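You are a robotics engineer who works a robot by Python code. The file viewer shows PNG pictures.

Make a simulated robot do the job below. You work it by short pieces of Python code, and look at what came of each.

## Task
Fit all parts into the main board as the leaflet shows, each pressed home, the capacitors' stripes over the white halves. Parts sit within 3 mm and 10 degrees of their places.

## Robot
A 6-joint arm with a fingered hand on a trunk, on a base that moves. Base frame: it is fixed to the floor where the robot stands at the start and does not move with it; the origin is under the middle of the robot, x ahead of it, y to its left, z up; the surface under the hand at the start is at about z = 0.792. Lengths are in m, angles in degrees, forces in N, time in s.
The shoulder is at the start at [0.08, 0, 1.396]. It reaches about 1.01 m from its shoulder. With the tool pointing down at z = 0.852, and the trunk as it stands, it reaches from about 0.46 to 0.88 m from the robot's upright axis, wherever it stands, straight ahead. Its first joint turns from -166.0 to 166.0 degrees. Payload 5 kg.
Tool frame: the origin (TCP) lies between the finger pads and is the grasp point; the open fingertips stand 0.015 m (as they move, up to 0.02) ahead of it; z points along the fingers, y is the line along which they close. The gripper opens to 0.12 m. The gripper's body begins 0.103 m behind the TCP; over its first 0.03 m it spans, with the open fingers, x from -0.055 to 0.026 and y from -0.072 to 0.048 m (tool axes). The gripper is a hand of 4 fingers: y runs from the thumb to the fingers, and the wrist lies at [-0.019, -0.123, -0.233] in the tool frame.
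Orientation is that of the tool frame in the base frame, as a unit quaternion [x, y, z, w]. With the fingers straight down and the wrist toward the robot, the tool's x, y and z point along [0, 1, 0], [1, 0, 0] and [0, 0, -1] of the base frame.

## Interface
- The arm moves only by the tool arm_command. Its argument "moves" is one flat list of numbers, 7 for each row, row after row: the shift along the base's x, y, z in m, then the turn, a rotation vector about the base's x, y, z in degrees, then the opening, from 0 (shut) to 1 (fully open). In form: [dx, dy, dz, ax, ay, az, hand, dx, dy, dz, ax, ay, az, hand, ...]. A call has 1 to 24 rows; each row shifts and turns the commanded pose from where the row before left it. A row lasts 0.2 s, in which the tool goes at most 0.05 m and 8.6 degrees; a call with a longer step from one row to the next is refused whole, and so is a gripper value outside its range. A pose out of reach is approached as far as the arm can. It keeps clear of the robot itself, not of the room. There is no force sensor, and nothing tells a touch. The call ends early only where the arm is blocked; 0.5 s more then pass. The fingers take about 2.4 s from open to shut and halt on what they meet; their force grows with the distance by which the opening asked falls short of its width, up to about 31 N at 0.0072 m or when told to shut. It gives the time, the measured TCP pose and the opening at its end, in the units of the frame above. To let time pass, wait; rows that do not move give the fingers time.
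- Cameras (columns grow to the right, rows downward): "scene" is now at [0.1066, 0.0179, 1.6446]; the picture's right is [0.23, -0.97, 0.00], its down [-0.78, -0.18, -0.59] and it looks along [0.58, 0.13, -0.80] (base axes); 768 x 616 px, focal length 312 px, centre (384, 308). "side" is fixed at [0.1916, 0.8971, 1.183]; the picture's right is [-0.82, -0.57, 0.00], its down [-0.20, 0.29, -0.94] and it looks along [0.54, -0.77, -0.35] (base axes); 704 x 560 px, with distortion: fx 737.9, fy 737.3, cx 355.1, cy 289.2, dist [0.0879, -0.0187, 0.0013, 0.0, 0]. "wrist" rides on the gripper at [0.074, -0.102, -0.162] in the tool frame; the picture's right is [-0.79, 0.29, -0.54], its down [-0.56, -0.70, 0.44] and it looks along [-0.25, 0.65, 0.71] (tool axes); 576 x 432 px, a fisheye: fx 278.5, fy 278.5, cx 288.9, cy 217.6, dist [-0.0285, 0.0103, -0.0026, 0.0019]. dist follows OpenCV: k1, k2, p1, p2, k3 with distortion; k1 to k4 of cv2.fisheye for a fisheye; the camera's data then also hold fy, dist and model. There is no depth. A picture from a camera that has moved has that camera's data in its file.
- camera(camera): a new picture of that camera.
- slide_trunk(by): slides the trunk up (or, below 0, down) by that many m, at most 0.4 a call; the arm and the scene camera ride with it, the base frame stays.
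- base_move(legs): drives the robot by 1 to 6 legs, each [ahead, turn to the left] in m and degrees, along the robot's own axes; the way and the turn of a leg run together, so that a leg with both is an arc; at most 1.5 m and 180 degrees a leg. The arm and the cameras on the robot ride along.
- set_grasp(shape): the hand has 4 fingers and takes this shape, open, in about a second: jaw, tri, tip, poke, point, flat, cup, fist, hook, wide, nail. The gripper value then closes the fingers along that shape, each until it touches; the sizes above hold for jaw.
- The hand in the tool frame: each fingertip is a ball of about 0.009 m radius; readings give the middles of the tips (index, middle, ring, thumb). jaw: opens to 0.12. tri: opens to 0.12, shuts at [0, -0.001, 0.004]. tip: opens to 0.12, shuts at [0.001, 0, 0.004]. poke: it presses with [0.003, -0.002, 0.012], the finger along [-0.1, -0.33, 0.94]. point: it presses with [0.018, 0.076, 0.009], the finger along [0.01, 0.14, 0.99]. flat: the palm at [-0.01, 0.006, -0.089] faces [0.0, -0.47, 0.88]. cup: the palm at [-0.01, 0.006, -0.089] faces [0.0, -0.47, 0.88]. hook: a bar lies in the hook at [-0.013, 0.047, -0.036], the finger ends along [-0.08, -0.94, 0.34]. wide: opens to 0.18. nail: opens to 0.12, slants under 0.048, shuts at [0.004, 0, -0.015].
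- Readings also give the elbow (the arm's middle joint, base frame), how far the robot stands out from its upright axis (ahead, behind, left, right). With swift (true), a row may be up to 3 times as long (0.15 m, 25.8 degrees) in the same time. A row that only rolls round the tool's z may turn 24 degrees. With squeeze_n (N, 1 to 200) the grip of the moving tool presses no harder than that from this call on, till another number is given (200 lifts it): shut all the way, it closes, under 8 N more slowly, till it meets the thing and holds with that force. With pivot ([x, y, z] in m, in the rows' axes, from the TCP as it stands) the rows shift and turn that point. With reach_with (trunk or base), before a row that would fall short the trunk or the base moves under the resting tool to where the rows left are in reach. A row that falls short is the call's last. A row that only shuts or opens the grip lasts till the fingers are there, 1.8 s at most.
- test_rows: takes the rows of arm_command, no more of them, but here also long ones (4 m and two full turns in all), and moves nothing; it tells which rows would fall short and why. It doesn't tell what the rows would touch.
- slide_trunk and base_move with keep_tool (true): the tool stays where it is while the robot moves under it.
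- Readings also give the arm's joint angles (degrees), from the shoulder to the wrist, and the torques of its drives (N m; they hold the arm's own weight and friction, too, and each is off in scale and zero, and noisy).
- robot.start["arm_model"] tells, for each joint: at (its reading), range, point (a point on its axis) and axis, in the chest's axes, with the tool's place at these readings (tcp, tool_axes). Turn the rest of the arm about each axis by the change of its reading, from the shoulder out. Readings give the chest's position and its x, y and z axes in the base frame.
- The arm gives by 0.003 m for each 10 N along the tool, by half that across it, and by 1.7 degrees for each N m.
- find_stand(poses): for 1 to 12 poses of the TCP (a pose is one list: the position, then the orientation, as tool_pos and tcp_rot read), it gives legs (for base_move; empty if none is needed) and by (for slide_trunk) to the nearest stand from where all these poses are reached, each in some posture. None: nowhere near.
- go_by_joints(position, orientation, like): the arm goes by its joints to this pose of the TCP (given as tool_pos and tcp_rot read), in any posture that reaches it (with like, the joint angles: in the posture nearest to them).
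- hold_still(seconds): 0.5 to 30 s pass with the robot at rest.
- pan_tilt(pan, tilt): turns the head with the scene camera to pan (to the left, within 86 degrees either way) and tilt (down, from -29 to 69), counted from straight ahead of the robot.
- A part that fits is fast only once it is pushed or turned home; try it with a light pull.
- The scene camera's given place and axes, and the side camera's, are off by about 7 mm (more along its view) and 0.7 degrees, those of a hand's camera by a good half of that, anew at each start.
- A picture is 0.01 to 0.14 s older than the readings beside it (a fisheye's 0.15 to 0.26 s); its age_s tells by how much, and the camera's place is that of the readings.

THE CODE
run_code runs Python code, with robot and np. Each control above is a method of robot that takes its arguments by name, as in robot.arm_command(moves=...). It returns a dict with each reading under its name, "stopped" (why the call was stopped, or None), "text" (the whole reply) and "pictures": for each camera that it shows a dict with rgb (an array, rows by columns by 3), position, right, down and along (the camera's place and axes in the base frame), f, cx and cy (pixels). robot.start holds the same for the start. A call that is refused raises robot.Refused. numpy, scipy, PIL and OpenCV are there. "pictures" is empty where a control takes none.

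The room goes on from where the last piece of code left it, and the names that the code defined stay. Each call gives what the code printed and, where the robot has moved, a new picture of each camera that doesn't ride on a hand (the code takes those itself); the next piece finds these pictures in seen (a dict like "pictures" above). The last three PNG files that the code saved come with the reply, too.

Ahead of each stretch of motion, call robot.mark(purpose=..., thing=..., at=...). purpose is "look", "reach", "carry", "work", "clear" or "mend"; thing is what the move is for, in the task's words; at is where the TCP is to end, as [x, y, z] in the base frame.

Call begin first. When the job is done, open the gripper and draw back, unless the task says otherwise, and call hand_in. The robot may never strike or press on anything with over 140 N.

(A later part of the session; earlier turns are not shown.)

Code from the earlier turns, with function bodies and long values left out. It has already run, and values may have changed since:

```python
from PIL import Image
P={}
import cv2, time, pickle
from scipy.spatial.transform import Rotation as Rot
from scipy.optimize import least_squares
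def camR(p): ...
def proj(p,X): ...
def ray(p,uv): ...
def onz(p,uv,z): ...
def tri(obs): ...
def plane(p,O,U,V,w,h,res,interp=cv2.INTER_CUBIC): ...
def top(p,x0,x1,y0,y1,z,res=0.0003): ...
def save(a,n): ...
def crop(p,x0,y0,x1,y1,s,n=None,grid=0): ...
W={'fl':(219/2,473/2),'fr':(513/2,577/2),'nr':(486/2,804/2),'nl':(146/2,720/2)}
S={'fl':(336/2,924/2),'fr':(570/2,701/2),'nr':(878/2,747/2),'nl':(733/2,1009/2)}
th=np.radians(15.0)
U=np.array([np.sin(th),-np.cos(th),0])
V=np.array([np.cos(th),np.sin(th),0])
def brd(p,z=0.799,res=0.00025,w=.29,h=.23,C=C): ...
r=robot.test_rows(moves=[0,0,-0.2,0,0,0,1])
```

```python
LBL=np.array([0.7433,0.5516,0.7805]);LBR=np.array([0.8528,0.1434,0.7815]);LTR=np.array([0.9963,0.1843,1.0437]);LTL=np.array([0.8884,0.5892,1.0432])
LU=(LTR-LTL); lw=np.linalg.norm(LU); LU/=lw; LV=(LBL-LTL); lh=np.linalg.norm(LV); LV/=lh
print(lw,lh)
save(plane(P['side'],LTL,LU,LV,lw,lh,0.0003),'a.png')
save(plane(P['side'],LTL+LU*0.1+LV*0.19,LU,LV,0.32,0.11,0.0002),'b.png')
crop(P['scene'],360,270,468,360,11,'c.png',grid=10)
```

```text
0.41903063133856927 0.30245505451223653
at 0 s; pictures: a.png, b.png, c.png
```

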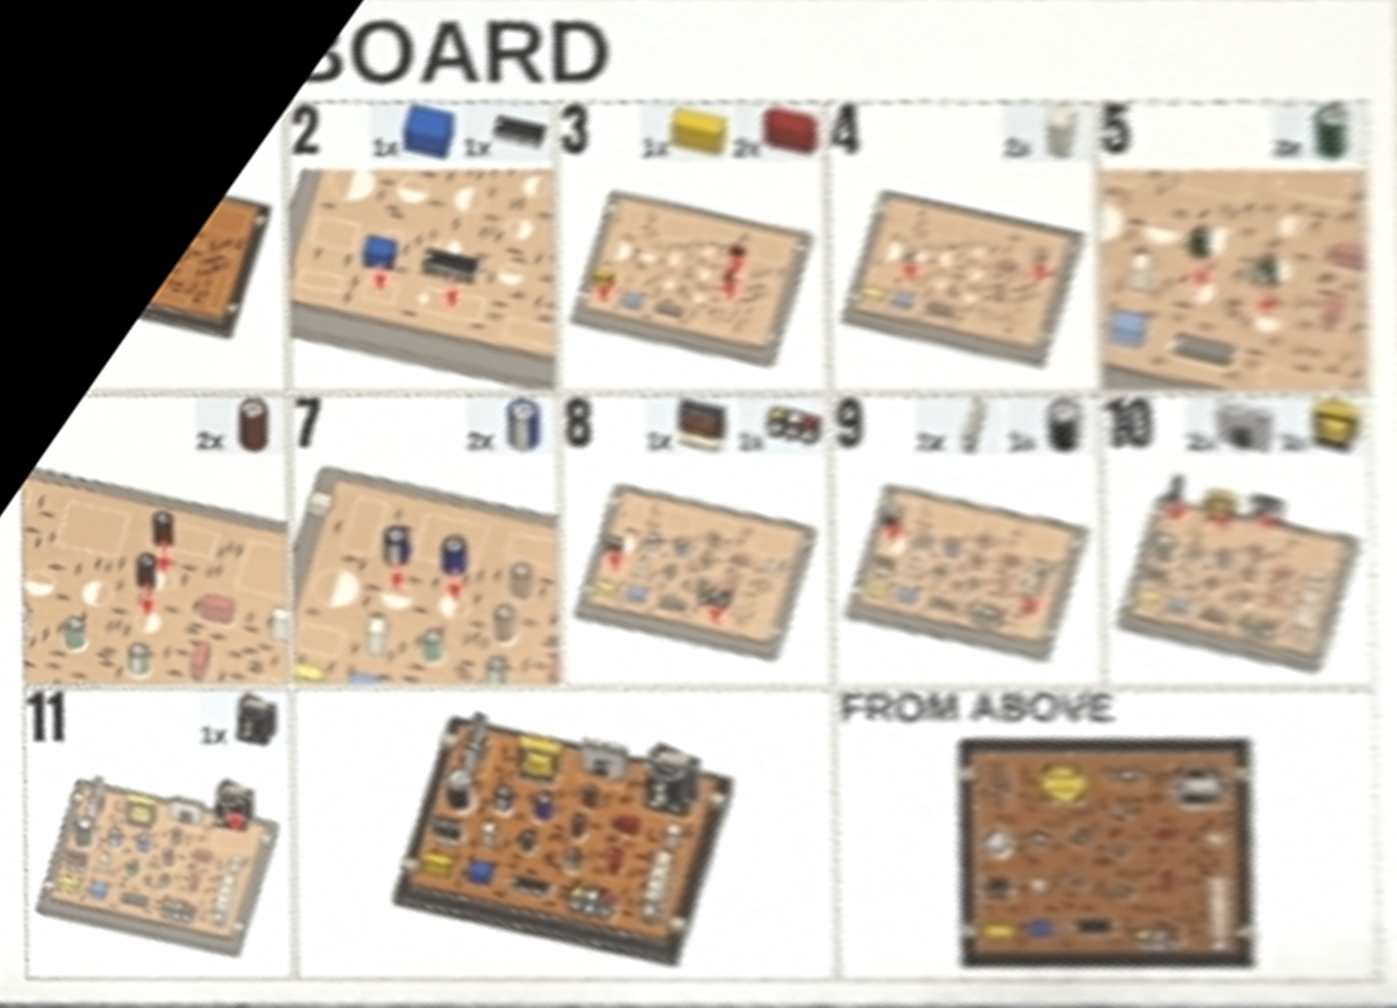

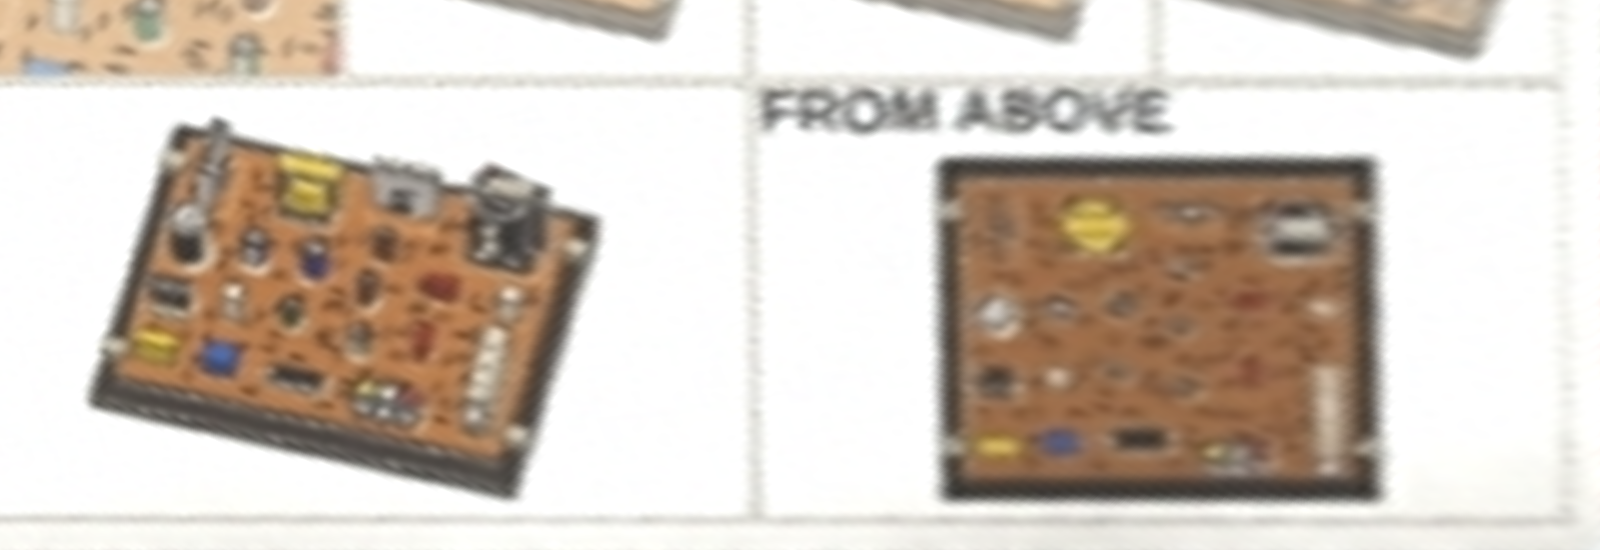

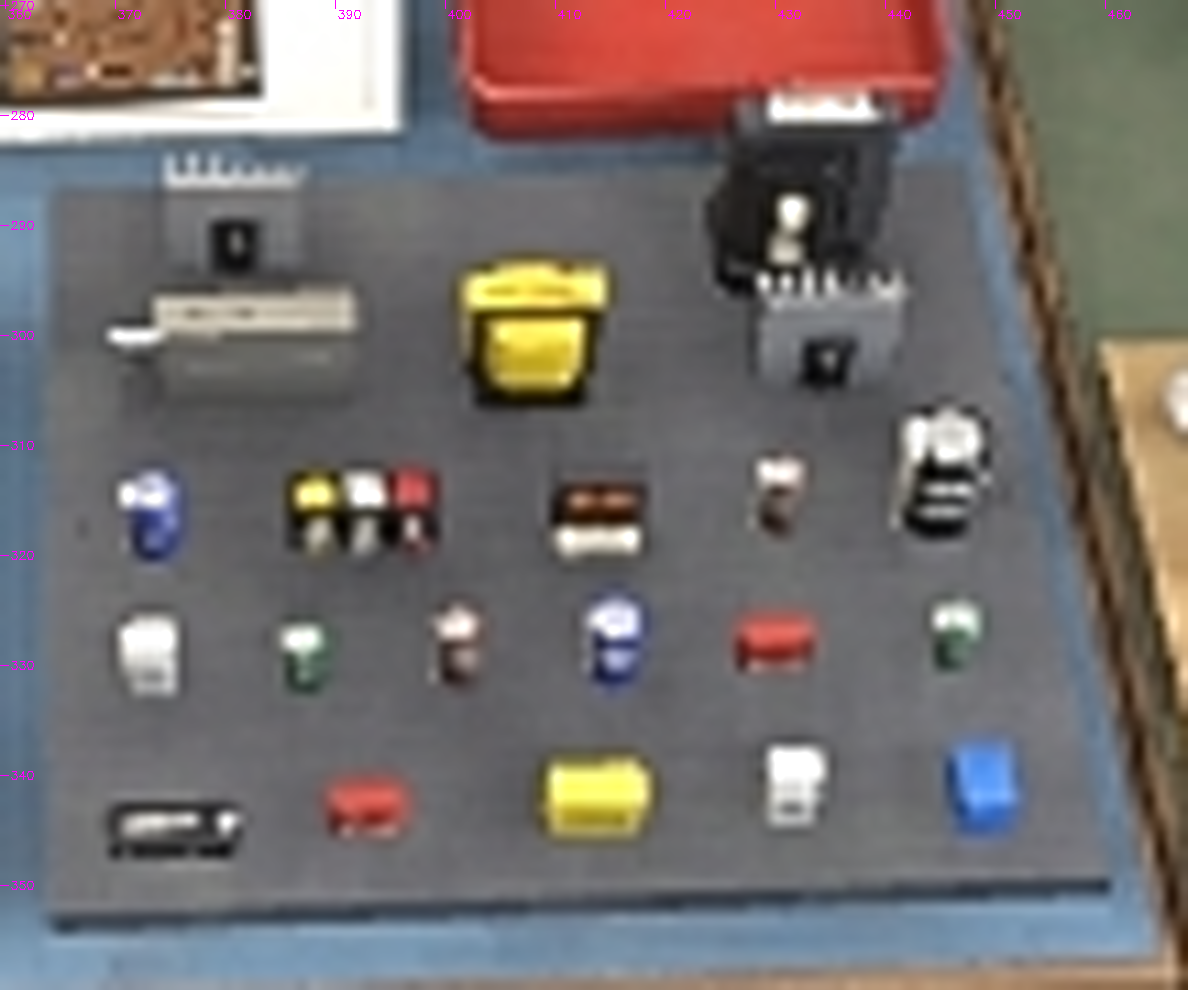

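```python
AM=robot.start['arm_model']
JI=[0,1,3,4,5,6]
q0=np.array(AM['at']); RNG=np.array(AM['range']); PT=np.array(AM['point']); AX=np.array(AM['axis'])
T0=np.array(AM['tcp']); R0=np.array(AM['tool_axes']).T
def fk(q,chest=np.array([-0.0016,0,1.3961]),full=False):
    R=np.eye(3); t=np.zeros(3); pts=[]
    for i in JI:
        pts.append(R@PT[i]+t+chest)
        Ri=Rot.from_rotvec(AX[i]/np.linalg.norm(AX[i])*np.radians(q[i]-q0[i])).as_matrix()
        t=t+R@(PT[i]-Ri@PT[i]); R=R@Ri
    if full: return R@T0+t+chest,R@R0,np.array(pts)
    return R@T0+t+chest,R@R0
def ik(p,R,qi,chest=np.array([-0.0016,0,1.3961])):
    def f(x):
        q=np.zeros(7); q[JI]=x; pp,RR=fk(q,chest)
        return np.r_[(pp-p)*5,Rot.from_matrix(RR@R.T).as_rotvec()]
    x0=np.clip(np.array(qi)[JI],RNG[JI,0]+.01,RNG[JI,1]-.01)
    s=least_squares(f,x0,bounds=(RNG[JI,0],RNG[JI,1]),xtol=1e-6,ftol=1e-8,x_scale=50,max_nfev=40)
    q=np.zeros(7); q[JI]=s.x
    return q,np.linalg.norm(s.fun)
RD=np.array([[0,1,0],[1,0,0],[0,0,-1.]]).T
def Ryaw(psi): return Rot.from_euler('z',15+psi,degrees=True).as_matrix()@RD
def uv(X): X=np.asarray(X); return np.stack([X@U,X@V,X[...,2]],-1)
def xyz(u,v,z): return U*u+V*v+np.array([0,0,z])
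for k,(a,b) in {'matFL':((365.5,286.5),(250+57/5,225+572/5)),'matNL':((364.3,352.7),(250+1067/5,225+728/5)),'matNR':((460.6,349.3),(250+1277/5,225+308/5))}.items():
    X,e=tri([(P['scene'],a),(P['side'],b)]); print(k,uv(X).round(4),e)
t0=time.time()
for dz in [0,0.12]:
  ch=np.array([-0.0016,0,1.3961+dz])
  for nm,(u,v) in {'brdNL':(-.305,.605),'brdFL':(-.30,.745),'brdC':(-.2,.68),'matNL':(0,.6),'matNR':(.23,.6),'matFR':(.2,.77)}.items():
    out=[]
    qs,_=ik(xyz(u,v,.82),Ryaw(0),q0,ch)
    for sg in (1,-1):
        q=qs; last=None
        for psi in range(0,271,15):
            qn,e=ik(xyz(u,v,.82),Ryaw(sg*psi),q,ch)
            if e>2e-3: break
            q=qn; last=sg*psi
        out.append((last,q.round(0)[JI].tolist()))
    print(dz,nm,qs.round(0)[JI],out)
print(time.time()-t0)
```

```text
matFL [-0.0312  0.8354  0.7868] [array([0.1, 0.7]), array([-1.5, -1.3])]
matNL [-0.0348  0.5675  0.7888] [array([-0. ,  0.6]), array([-1.3, -0.9])]
matNR [0.2629 0.5672 0.7918] [array([0. , 0.7]), array([-1.2, -0.8])]
0 brdNL [-52.  19.  83. -22. -72.  38.] [(120, [-36.0, 46.0, 36.0, 36.0, -89.0, -102.0]), (-75, [-58.0, 46.0, 36.0, -33.0, -99.0, 117.0])]
0 brdFL [-44.  39.  49. -20. -56.  35.] [(60, [-33.0, 49.0, 30.0, 30.0, -54.0, -54.0]), (-30, [-48.0, 51.0, 25.0, -37.0, -63.0, 77.0])]
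0 brdC [-38.  21.  80. -15. -66.  24.] [(105, [-24.0, 52.0, 24.0, 37.0, -82.0, -103.0]), (-75, [-46.0, 45.0, 38.0, -35.0, -94.0, 107.0])]
0 matNL [-15.   4. 103.  -0. -70.   0.] [(135, [-10.0, 40.0, 48.0, 25.0, -115.0, -135.0]), (-105, [-30.0, 26.0, 71.0, -35.0, -114.0, 110.0])]
0 matNR [ 15.  12.  92.  18. -72. -30.] [(105, [14.0, 50.0, 28.0, 26.0, -104.0, -134.0]), (-165, [-1.0, 49.0, 30.0, -18.0, -111.0, 149.0])]
0 matFR [  4.  35.  56.  14. -57. -23.] [(30, [8.0, 46.0, 35.0, 33.0, -62.0, -64.0]), (-75, [-9.0, 45.0, 38.0, -36.0, -72.0, 78.0])]
0.12 brdNL [-52.  21.  59. -27. -52.  48.] [(90, [-35.0, 40.0, 25.0, 41.0, -58.0, -90.0]), (-45, [-58.0, 40.0, 25.0, -40.0, -69.0, 104.0])]
0.12 brdFL [-43.  47.  12. -36. -27.  56.] [(None, [-43.0, 47.0, 12.0, -36.0, -27.0, 56.0]), (None, [-43.0, 47.0, 12.0, -36.0, -27.0, 56.0])]
0.12 brdC [-38.  23.  56. -19. -46.  32.] [(60, [-26.0, 34.0, 36.0, 36.0, -51.0, -68.0]), (-45, [-45.0, 39.0, 27.0, -41.0, -62.0, 94.0])]
0.12 matNL [-15.   4.  83.  -0. -50.   0.] [(105, [-6.0, 39.0, 27.0, 33.0, -85.0, -123.0]), (-120, [-28.0, 40.0, 25.0, -26.0, -92.0, 139.0])]
0.12 matNR [ 15.  13.  71.  22. -53. -38.] [(60, [19.0, 38.0, 30.0, 38.0, -75.0, -107.0]), (-120, [-6.0, 37.0, 32.0, -34.0, -85.0, 119.0])]
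0.12 matFR [  4.  47.  12.  27. -24. -40.] [(None, [4.0, 47.0, 12.0, 27.0, -24.0, -40.0]), (None, [4.0, 47.0, 12.0, 27.0, -24.0, -40.0])]
1.4352359771728516
at 0 s; pictures: none, as the robot has not moved
```

```python
def ikb(p,R,qi,base,dz):
    # base=(x,y,heading)
    Rb=Rot.from_euler('z',base[2],degrees=True).as_matrix()
    return ik(Rb.T@(p-np.array([base[0],base[1],0])),Rb.T@R,qi,np.array([0,0,1.3961+dz]))
sites={'brdNL':(-.27,.605),'brdML':(-.308,.69),'brdFL':(-.30,.745),'brdC':(-.19,.68),'brdNR':(-.10,.625),'matNL':(0,.6),'matNR':(.23,.6),'matMR':(.235,.70),'matFL':(.03,.80)}
for d,s in [(0.10,0),(0.15,0),(0.15,-0.04)]:
  b=xyz(s,d,0); base=(b[0],b[1],15)
  for dz in [0,0.06,0.12]:
    line=[]
    for nm,(u,v) in sites.items():
        out=[]
        qs,_=ikb(xyz(u,v,.82),Ryaw(0),q0,base,dz)
        for sg in (1,-1):
            q=qs; last=None
            for psi in range(0,211,10):
                qn,e=ikb(xyz(u,v,.82),Ryaw(sg*psi),q,base,dz)
                if e>2e-3 or qn[3]<12: break
                q=qn; last=sg*psi
            out.append(last)
        line.append(f"{nm}:{out[1]}..{out[0]}")
    print(d,s,dz,' '.join(line))
```

```text
0.1 0 0 brdNL:-70..150 brdML:-90..140 brdFL:-70..110 brdC:-90..190 brdNR:-80..110 matNL:-90..90 matNR:-130..80 matMR:-170..100 matFL:-110..90
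0.1 0 0.06 brdNL:-130..200 brdML:-70..120 brdFL:-60..100 brdC:-120..150 brdNR:-100..140 matNL:-110..120 matNR:-150..130 matMR:-140..80 matFL:-100..70
0.1 0 0.12 brdNL:-100..150 brdML:-50..100 brdFL:-40..80 brdC:-90..120 brdNR:-150..180 matNL:-160..170 matNR:-180..110 matMR:-120..60 matFL:-80..50
0.15 0 0 brdNL:-60..140 brdML:-90..170 brdFL:-90..140 brdC:-80..130 brdNR:-70..110 matNL:-80..90 matNR:-120..60 matMR:-130..100 matFL:-140..120
0.15 0 0.06 brdNL:-80..170 brdML:-100..140 brdFL:-80..120 brdC:-110..190 brdNR:-90..130 matNL:-100..110 matNR:-140..90 matMR:-180..110 matFL:-120..100
0.15 0 0.12 brdNL:-130..200 brdML:-70..120 brdFL:-60..100 brdC:-120..150 brdNR:-150..180 matNL:-130..140 matNR:-190..140 matMR:-150..80 matFL:-100..80
0.15 -0.04 0 brdNL:-60..130 brdML:-80..190 brdFL:-110..150 brdC:-80..120 brdNR:-80..100 matNL:-90..80 matNR:-130..60 matMR:-150..130 matFL:-150..110
0.15 -0.04 0.06 brdNL:-80..150 brdML:-110..160 brdFL:-90..120 brdC:-100..170 brdNR:-100..120 matNL:-110..100 matNR:-150..100 matMR:-170..90 matFL:-120..90
0.15 -0.04 0.12 brdNL:-130..200 brdML:-90..130 brdFL:-70..100 brdC:-140..160 brdNR:-130..180 matNL:-140..140 matNR:-200..130 matMR:-140..60 matFL:-100..70
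at 0 s; pictures: none, as the robot has not moved
```

```python
LOG=[]
def state(r):
    global ST
    ST={k:v for k,v in r.items() if k not in('pictures','text')}
    return ST
def show(r):
    state(r); print('t',r['time_s'],'uvz',uv(np.array(r['tool_pos'])).round(4),'w',r['width'],'stop',r['stopped'],'q',r['joint angles'])
def snap(cams=('wrist',),tag=''):
    out={}
    for c in cams:
        r=robot.camera(camera=c); p=dict(r['pictures'][c]); 
        if 'tool_pos' in r: state(r)
        p['st']=dict(ST); p['cam']=c; p['tag']=tag; p['id']=len(LOG); LOG.append(p); out[c]=p
    return out[cams[0]] if len(cams)==1 else [out[c] for c in cams]
state(robot.start)
w00,s00,c00=snap(('wrist','side','scene'),'start')
robot.mark(purpose='reach',thing='blue relay',at=xyz(.225,.60,.80).tolist())
r=robot.base_move(legs=[[0.13,15]],keep_tool=True); print(r['text'])
if not r['stopped']:
    r=robot.slide_trunk(by=0.07,keep_tool=True); show(r)
    r=robot.set_grasp(shape='tip'); print(r['text']); state(r)
w1=snap(tag='after base'); crop(w1,0,0,576,432,2,'a.png')
print(robot.camera(camera='wrist').keys())
```

```text
time_s: 3.6
tool_pos: [0.6286, 0.3374, 1.0443]
tcp_rot: [0.707, 0.707, 0.0, 0.0]
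width: 0.1196
shape: jaw
fingertips: [[0.0073, 0.0679, 0.0038], [-0.0138, 0.0688, 0.0048], [-0.0363, 0.0691, 0.0002], [0.0003, -0.0692, 0.0024]]
joint angles: [-27.7, 20.3, 0.0, 123.2, -26.2, -112.3, 26.0]
joint torques: [2.6, 19.86, -1.87, 8.02, -1.04, 0.95, 0.01]
elbow: [0.3357, 0.1603, 1.0286]
trunk travel left (down, up): [-0.675, 0.165]
robot x, y, heading: [0.1297, 0.0175, 15.1]
stands out: [0.655, 0.296, 0.338, 0.338]
chest position: [0.1297, 0.0169, 1.3955]
chest axes: [[0.9651, 0.2617, 0.0001], [-0.2617, 0.9651, -0.0001], [-0.0001, 0.0, 1.0]]
head pan, tilt: [13.1, 53.6]
t 5.2 uvz [-0.163   0.6953  1.0438] w 0.1196 stop None q [-27.8, 13.5, 0.0, 118.5, -24.7, -101.9, 31.1]
time_s: 6.1
tool_pos: [0.6291, 0.3373, 1.0456]
tcp_rot: [0.707, 0.707, 0.001, 0.001]
width: 0.1201
shape: tip
fingertips: [[-0.0006, 0.0696, 0.0023], [-0.0114, -0.004, -0.0515], [-0.0325, -0.0082, -0.0627], [-0.0004, -0.0694, 0.002]]
joint angles: [-27.8, 13.6, 0.0, 118.6, -24.8, -102.0, 31.1]
joint torques: [2.38, 19.15, -1.99, 9.38, -1.14, 0.76, 0.0]
elbow: [0.3034, 0.1265, 1.0785]
trunk travel left (down, up): [-0.745, 0.095]
robot x, y, heading: [0.1297, 0.0175, 15.0]
stands out: [0.647, 0.296, 0.338, 0.338]
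chest position: [0.1281, 0.0176, 1.4639]
chest axes: [[0.9653, 0.2613, 0.0], [-0.2613, 0.9653, -0.0001], [0.0, 0.0001, 1.0]]
head pan, tilt: [13.1, 53.6]
dict_keys(['stopped', 'text', 'taken', 'pictures'])
at 6 s; pictures: scene, side, a.png
```

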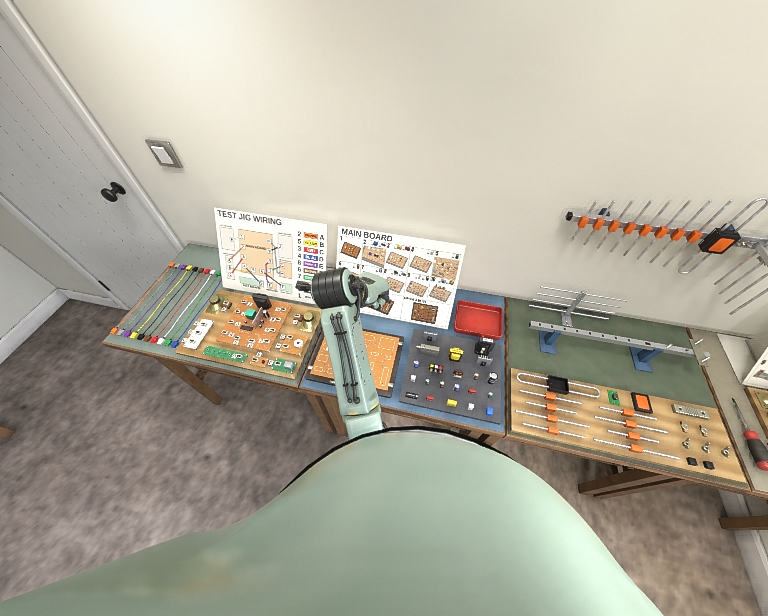

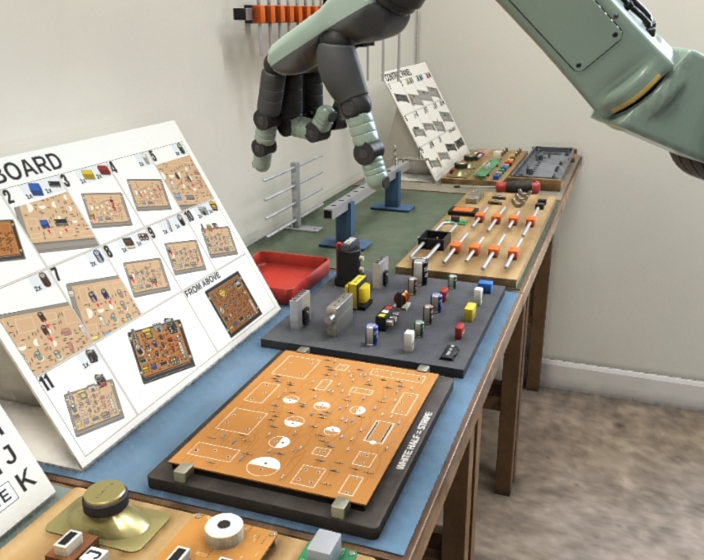

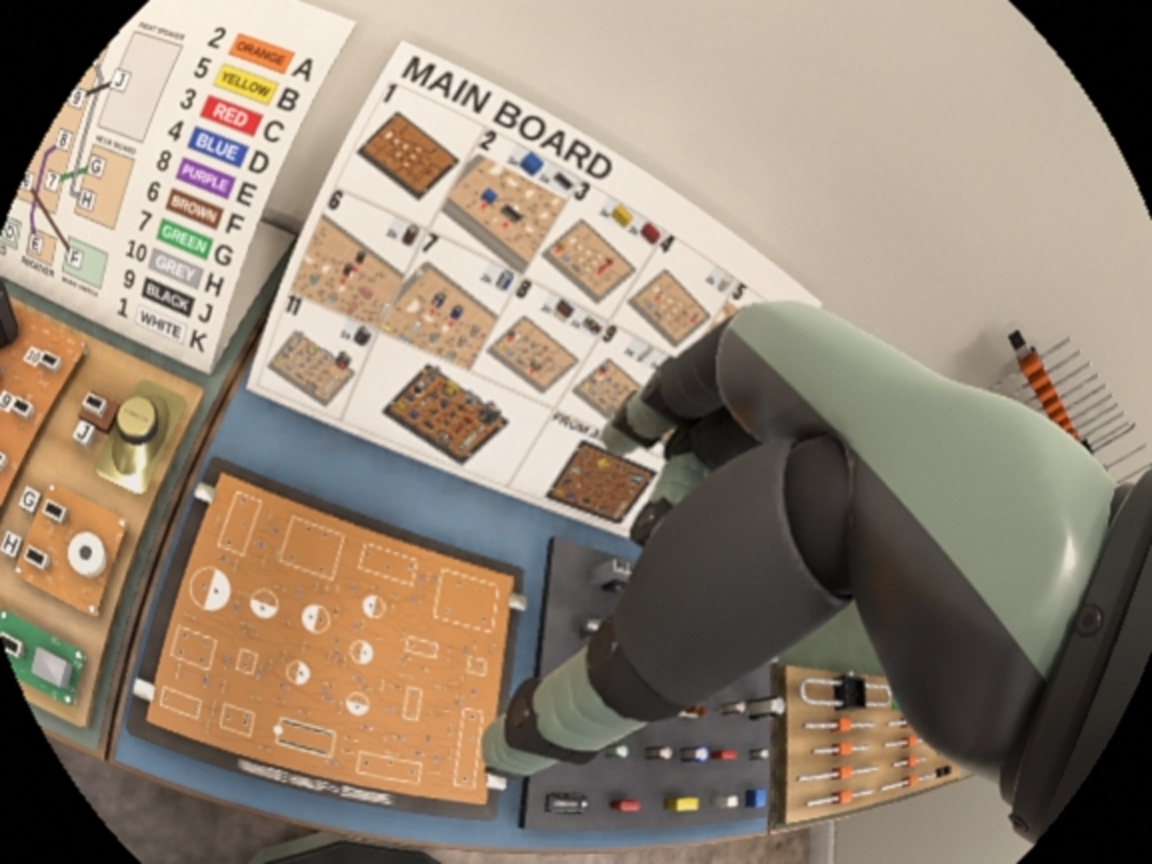

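```python
CMD=np.array([*uv(np.array([0.630,0.3375,1.045])),-15.0]); OPEN=1.0
def rows_to(pts,op=None,vmax=0.04,wmax=8.0,ease=True,n=None,opfrac=(0,1)):
    # pts: list of (u,v,z,psi) way points, smooth timing along the polyline
    Pn=np.array([CMD]+[list(p) for p in pts],float)
    seg=np.maximum(np.linalg.norm(np.diff(Pn[:,:3],axis=0),axis=1)/vmax,np.abs(np.diff(Pn[:,3]))/wmax)
    S=np.r_[0,np.cumsum(seg)]; L=S[-1]
    if L<1e-9: 
        Q=np.array([CMD]*((n or 1)+1))
    else:
        if ease and L>1.0:
            N=n or int(np.ceil(L+1)); w=np.ones(N); w[0]=w[-1]=0.5
        else:
            N=n or max(1,int(np.ceil(L-1e-9))); w=np.ones(N)
        s=np.r_[0,np.cumsum(w)]/w.sum()*L
        Q=np.stack([np.interp(s,S,Pn[:,i]) for i in range(4)],1)
    D=np.diff(Q,axis=0); N=len(D); o1=OPEN if op is None else op
    rows=[]
    for i,d in enumerate(D):
        f=np.clip(((i+1)/N-opfrac[0])/(opfrac[1]-opfrac[0]),0,1)
        rows.append([*xyz(d[0],d[1],d[2]),0,0,d[3],OPEN+(o1-OPEN)*f])
    return rows,Pn[-1],o1
def run(rows,end,o1,quiet=False,**kw):
    global CMD,OPEN,LAST
    for i in range(0,len(rows),24):
        r=robot.arm_command(moves=[float(x) for row in rows[i:i+24] for x in row],**kw)
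        LAST=r
        if r['stopped']: print('STOPPED',r['text']); state(r); raise RuntimeError('stopped')
    CMD=np.array(end,float); OPEN=o1; state(r); ST['cmd']=CMD.copy()
    if not quiet: print('t',r['time_s'],'cmd',CMD.round(4),'err mm',((uv(np.array(r['tool_pos']))-CMD[:3])*1000).round(1),'w',r['width'],'tq',r['joint torques'])
    return r
def go(pts,op=None,sq=None,quiet=False,**k):
    if np.ndim(pts)==1: pts=[pts]
    rows,end,o1=rows_to(pts,op,**k)
    return run(rows,end,o1,quiet,**({'squeeze_n':sq} if sq else {}))
robot.mark(purpose='reach',thing='blue relay',at=xyz(.225,.60,.80).tolist())
r=go([-0.06,0.665,0.955,-35],op=0.7); wa=snap(tag='A'); print(r['pictures'].keys())
r=go([0.08,0.63,0.90,-62],op=0.45); wb=snap(tag='B')
crop(wa,0,0,576,432,2,'a.png'); crop(wb,0,0,576,432,2,'b.png'); print(r['text'])
```

```text
t 7.6 cmd [ -0.06    0.665   0.955 -35.   ] err mm [ 1.3 -0.8 -0.6] w 0.0837 tq [2.53, 14.78, -1.73, 10.14, -1.41, 0.54, 0.07]
dict_keys([])
t 9.2 cmd [  0.08   0.63   0.9  -62.  ] err mm [ 1.1  0.6 -0.1] w 0.0541 tq [2.47, 11.98, -1.92, 9.89, -1.64, 0.26, 0.06]
time_s: 9.2
tool_pos: [0.6301, 0.0849, 0.8999]
tcp_rot: [0.93, 0.368, -0.001, -0.001]
width: 0.0541
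shape: tip
fingertips: [[0.0005, 0.033, 0.0056], [-0.011, -0.0042, -0.0565], [-0.0331, -0.0079, -0.0662], [0.0005, -0.0387, 0.0024]]
joint angles: [-5.5, -3.3, 0.0, 112.8, -33.7, -92.9, 60.7]
joint torques: [2.47, 11.98, -1.92, 9.89, -1.64, 0.26, 0.06]
elbow: [0.2182, 0.0428, 1.0573]
joints allow a turn about the tool's z of: [30.0, -150.0]
trunk travel left (down, up): [-0.745, 0.095]
robot x, y, heading: [0.1297, 0.0175, 15.0]
stands out: [0.549, 0.296, 0.338, 0.338]
chest position: [0.128, 0.0178, 1.4639]
chest axes: [[0.9653, 0.2613, 0.0], [-0.2613, 0.9653, -0.0002], [-0.0001, 0.0002, 1.0]]
head pan, tilt: [13.1, 53.6]
at 9 s; pictures: scene, side, a.png, b.png
```

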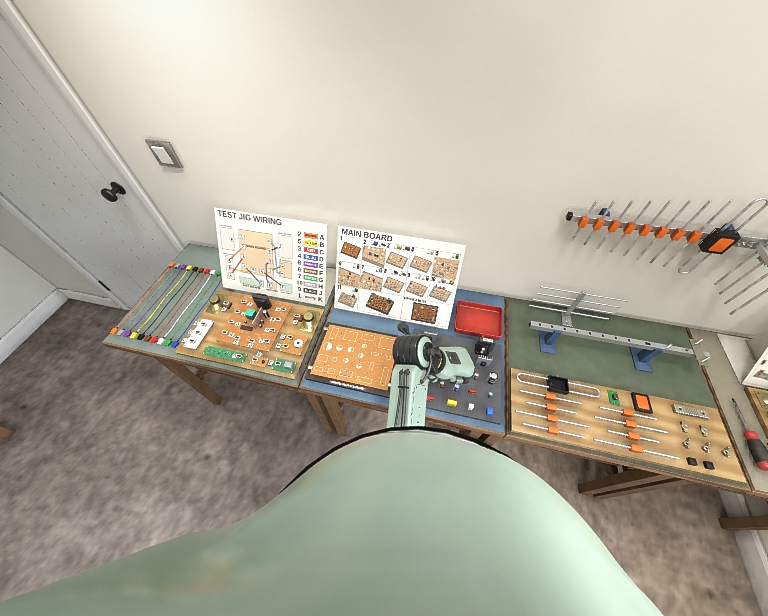

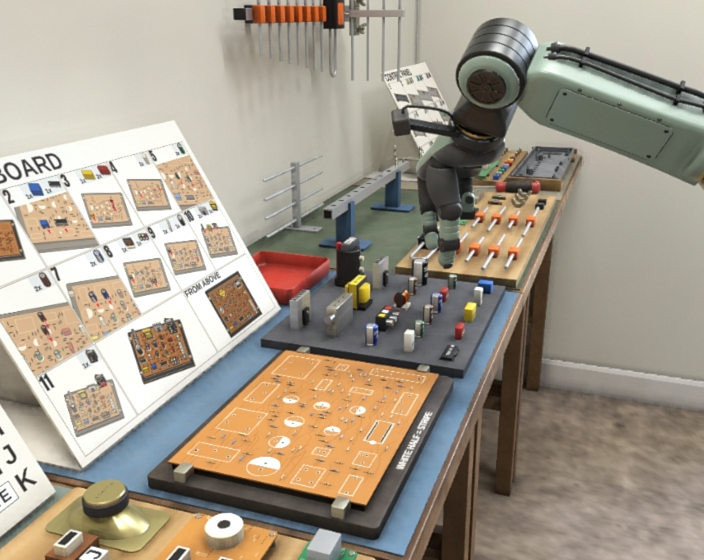

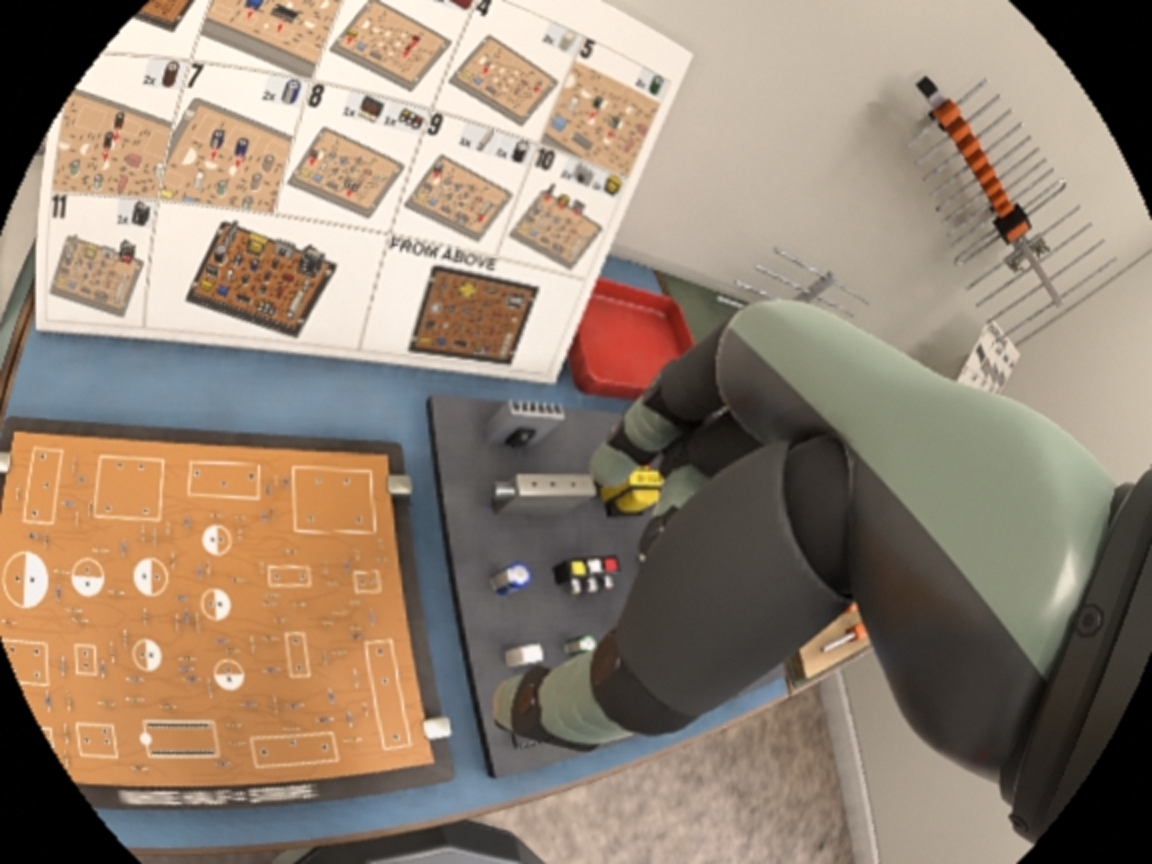

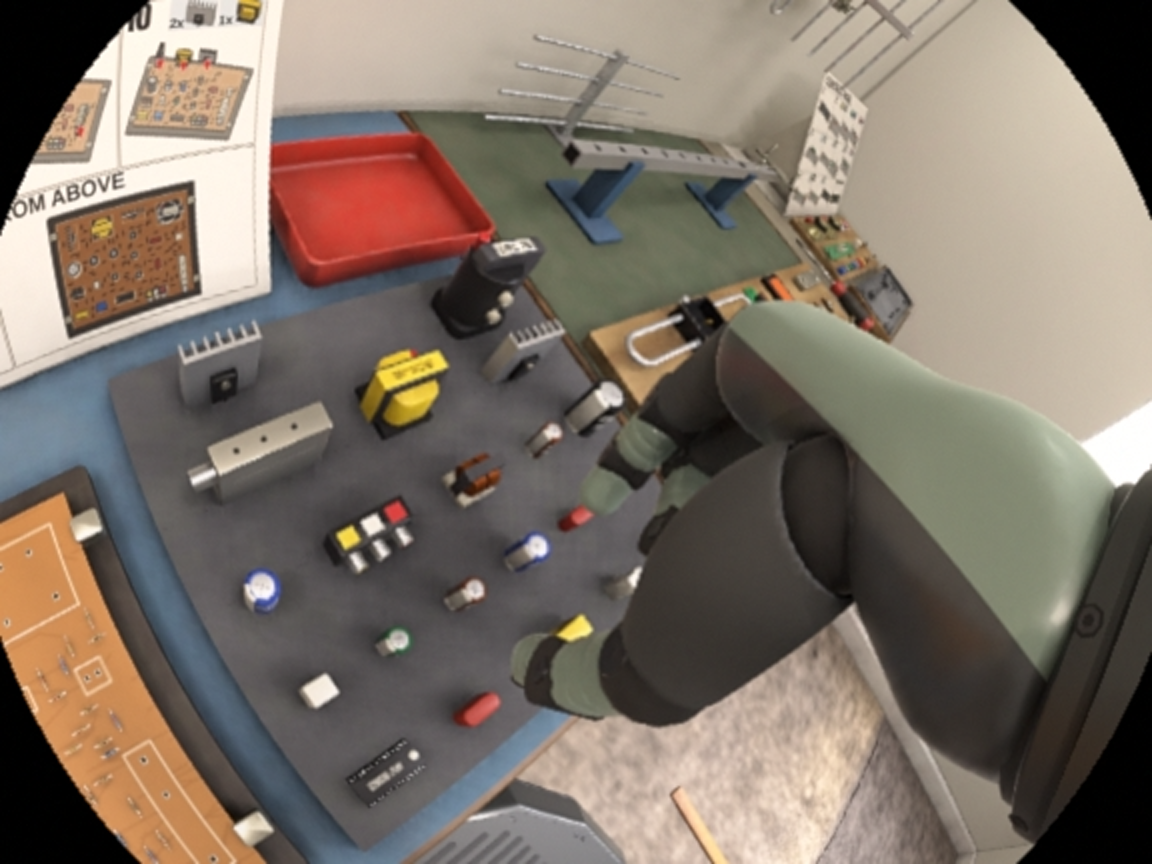

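```python
save(plane(wb,LTL+LU*0.27+LV*0.21,LU,LV,0.13,0.09,0.0001),'a.png')
save(plane(wa,LTL+LU*0.1+LV*0.2,LU,LV,0.14,0.1,0.0001),'b.png')
r=go([0.215,0.60,0.865,-90],op=0.28); wc,sc=snap(('wrist','side'),tag='C'); print(r['text'])
crop(wc,60,60,380,400,3,'c.png',grid=20)
```

```text
t 10.7 cmd [  0.215   0.6     0.865 -90.   ] err mm [ 1.6 -0.3 -1.6] w 0.0306 tq [2.08, 13.21, -2.01, 10.24, -1.92, 0.07, 0.12]
time_s: 10.7
tool_pos: [0.6353, -0.054, 0.8634]
tcp_rot: [0.991, 0.131, -0.001, -0.001]
width: 0.0306
shape: tip
fingertips: [[0.0028, 0.017, 0.0022], [-0.0106, -0.0057, -0.0571], [-0.0332, -0.0076, -0.0673], [0.0011, -0.0189, 0.0018]]
joint angles: [11.8, 0.2, 0.0, 103.1, -36.2, -93.8, 72.8]
joint torques: [2.08, 13.21, -2.01, 10.24, -1.92, 0.07, 0.12]
elbow: [0.2433, 0.043, 1.0618]
joints allow a turn about the tool's z of: [40.0, -170.0]
trunk travel left (down, up): [-0.745, 0.095]
robot x, y, heading: [0.1297, 0.0175, 15.0]
stands out: [0.562, 0.296, 0.338, 0.338]
chest position: [0.1284, 0.0176, 1.4639]
chest axes: [[0.9653, 0.2613, -0.0002], [-0.2613, 0.9653, -0.0001], [0.0002, 0.0001, 1.0]]
head pan, tilt: [13.1, 53.6]
at 11 s; pictures: scene, side, a.png, b.png, c.png
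```

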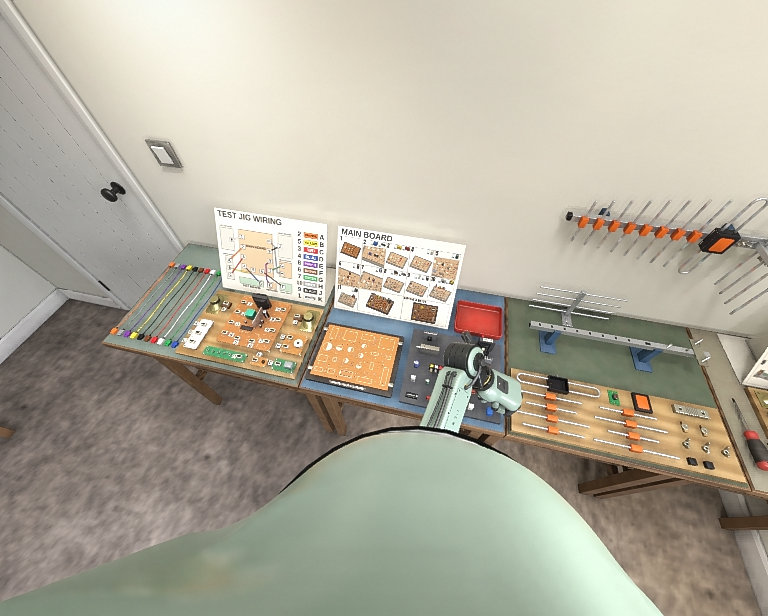

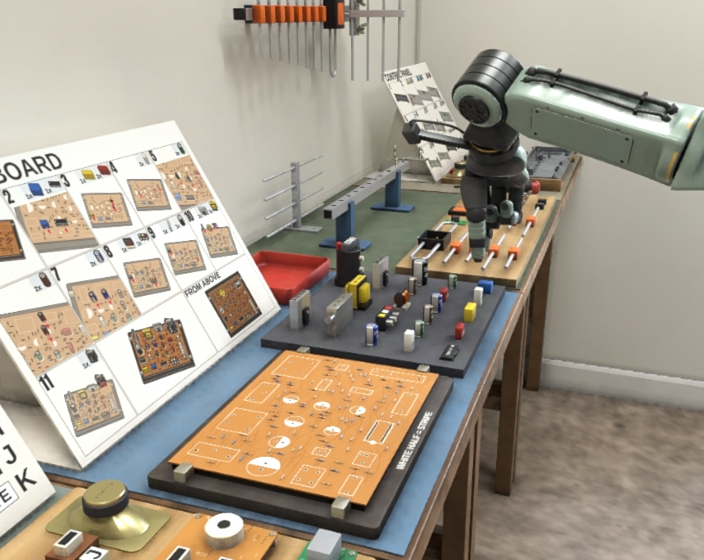

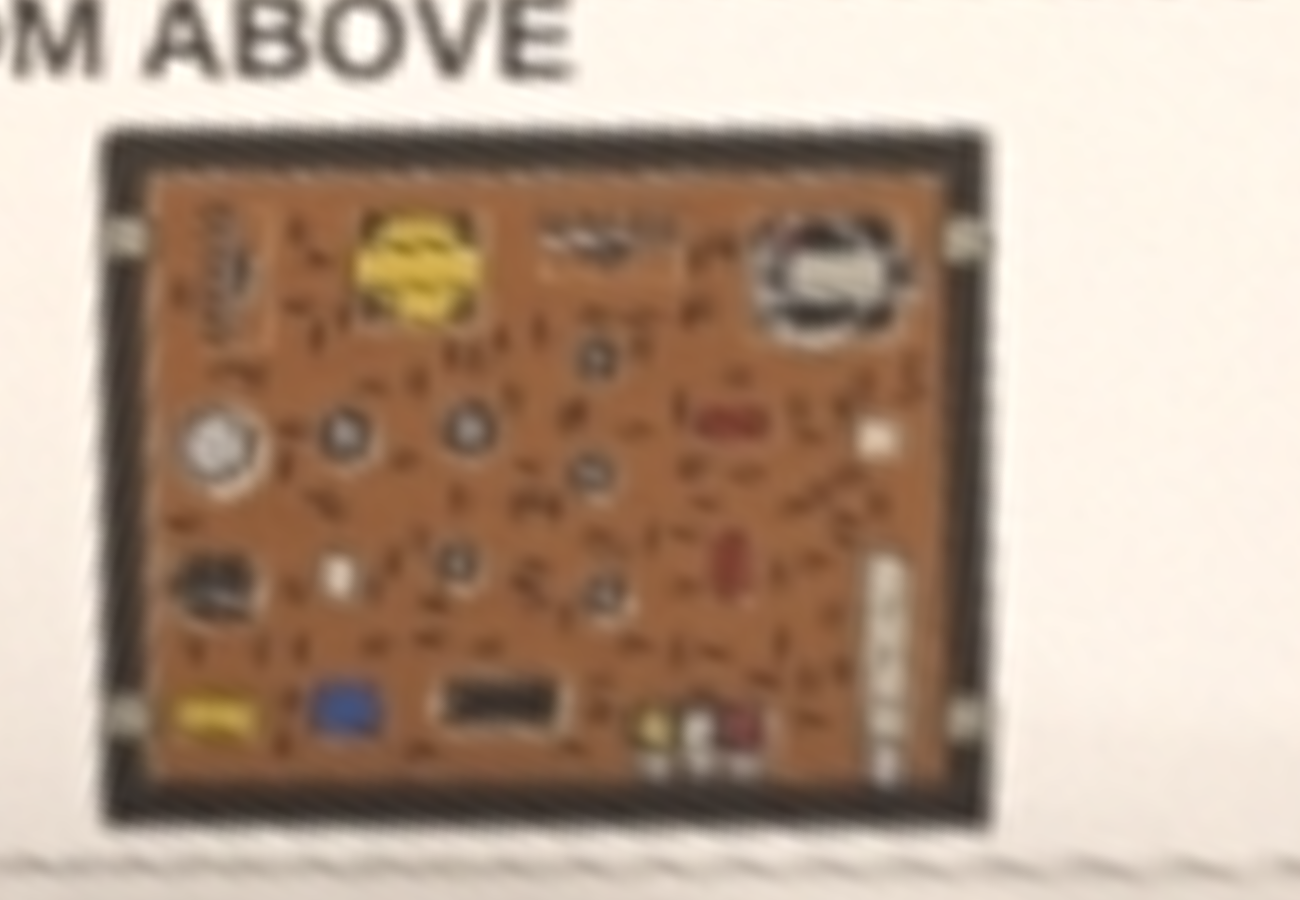

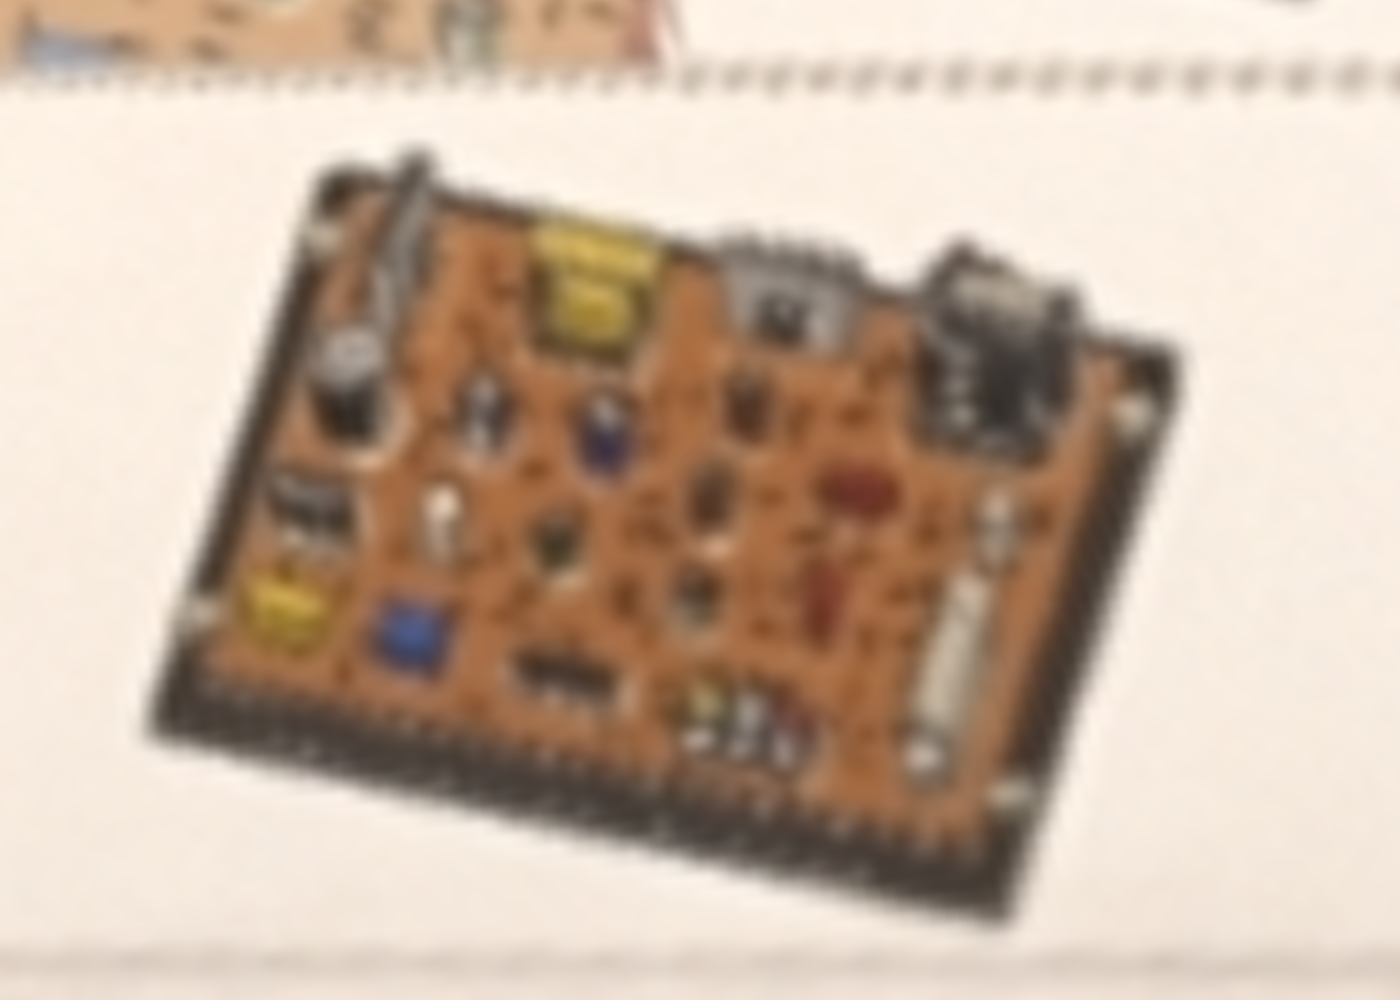

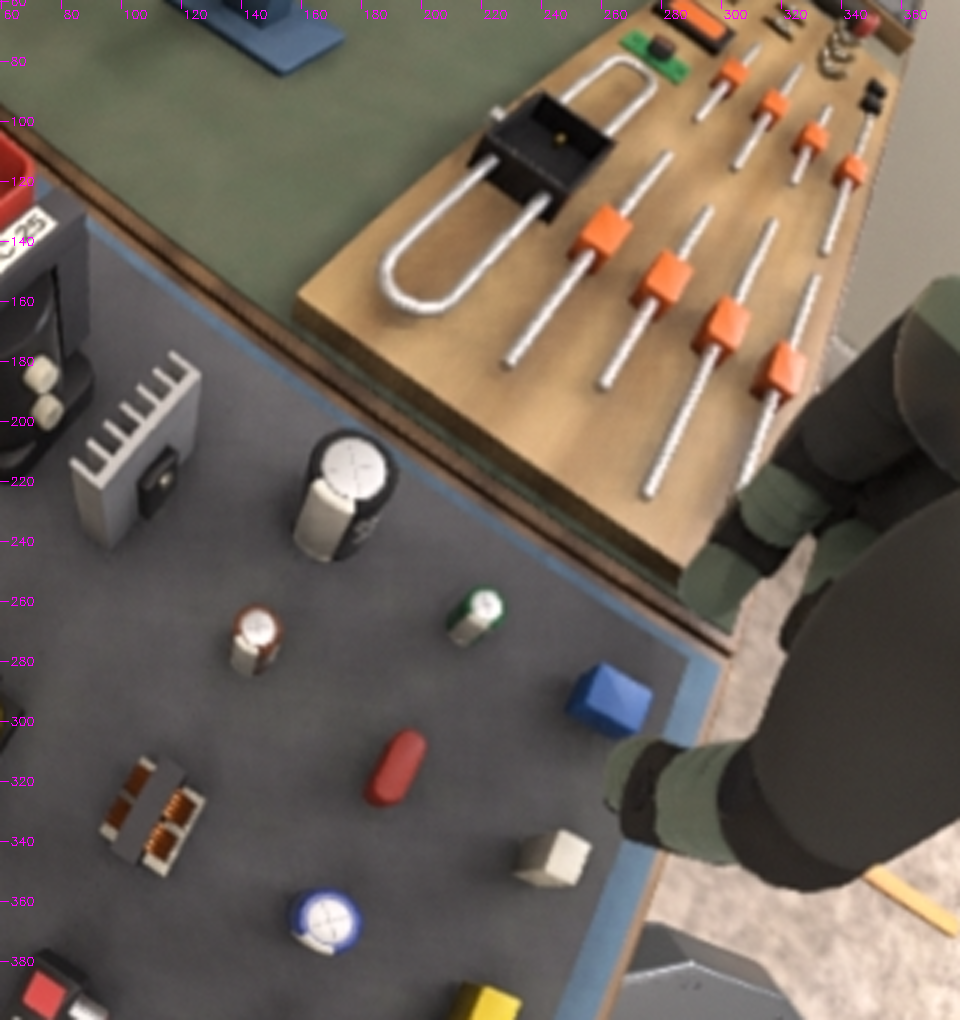

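```python
def topuv(p,u0,u1,v0,v1,z,res=0.00025,grid=0.01,n=None):
    a=plane(p,xyz(u0,v1,z),U,-V,u1-u0,v1-v0,res).copy()
    if grid:
        for k in range(int(np.ceil(u0/grid)),int(np.floor(u1/grid))+1):
            X=int(round((k*grid-u0)/res)); cv2.line(a,(X,0),(X,6),(255,0,255),1)
            if k%2==0: cv2.putText(a,str(int(round(k*grid*1000))),(X-10,18),0,.38,(255,0,255),1)
        for k in range(int(np.ceil(v0/grid)),int(np.floor(v1/grid))+1):
            Y=int(round((v1-k*grid)/res)); cv2.line(a,(0,Y),(6,Y),(255,0,255),1)
            if k%2==0: cv2.putText(a,str(int(round(k*grid*1000))),(8,Y+4),0,.38,(255,0,255),1)
    if n: save(a,n)
    return a
crop(wb,40,110,330,432,4,'a.png',grid=20)
topuv(wb,-0.06,0.28,0.55,0.85,0.81,n='b.png')
topuv(wc,0.04,0.28,0.55,0.85,0.81,n='c.png')
print(wc['position'],wc['st']['tool_pos'],wc['right'],wc['down'],wc['along'])
for p in LOG:
    if p['cam']=='wrist':
        Rt=Rot.from_quat(p['st']['tcp_rot']).as_matrix()
        print(p['id'],p['tag'],(Rt.T@(p['position']-p['st']['tool_pos'])).round(4),Rot.from_matrix(Rt.T@camR(p).T).as_rotvec(degrees=True).round(2))
```

```text
[0.6795 0.0638 1.0258] [0.6353, -0.054, 0.8634] [-0.6857 -0.4837  0.5439] [-0.7239  0.5317 -0.4396] [-0.0765 -0.6952 -0.7147]
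0 start [ 0.0737 -0.1022 -0.1608] [-34.95  48.13 140.55]
3 after base [ 0.0731 -0.1007 -0.1607] [-34.75  48.02 140.53]
4 A [ 0.0756 -0.1024 -0.1614] [-34.97  48.11 140.45]
5 B [ 0.0743 -0.103  -0.1627] [-34.71  48.17 140.52]
6 C [ 0.073  -0.1026 -0.1623] [-34.95  48.06 140.55]
at 11 s; pictures: a.png, b.png, c.png
```

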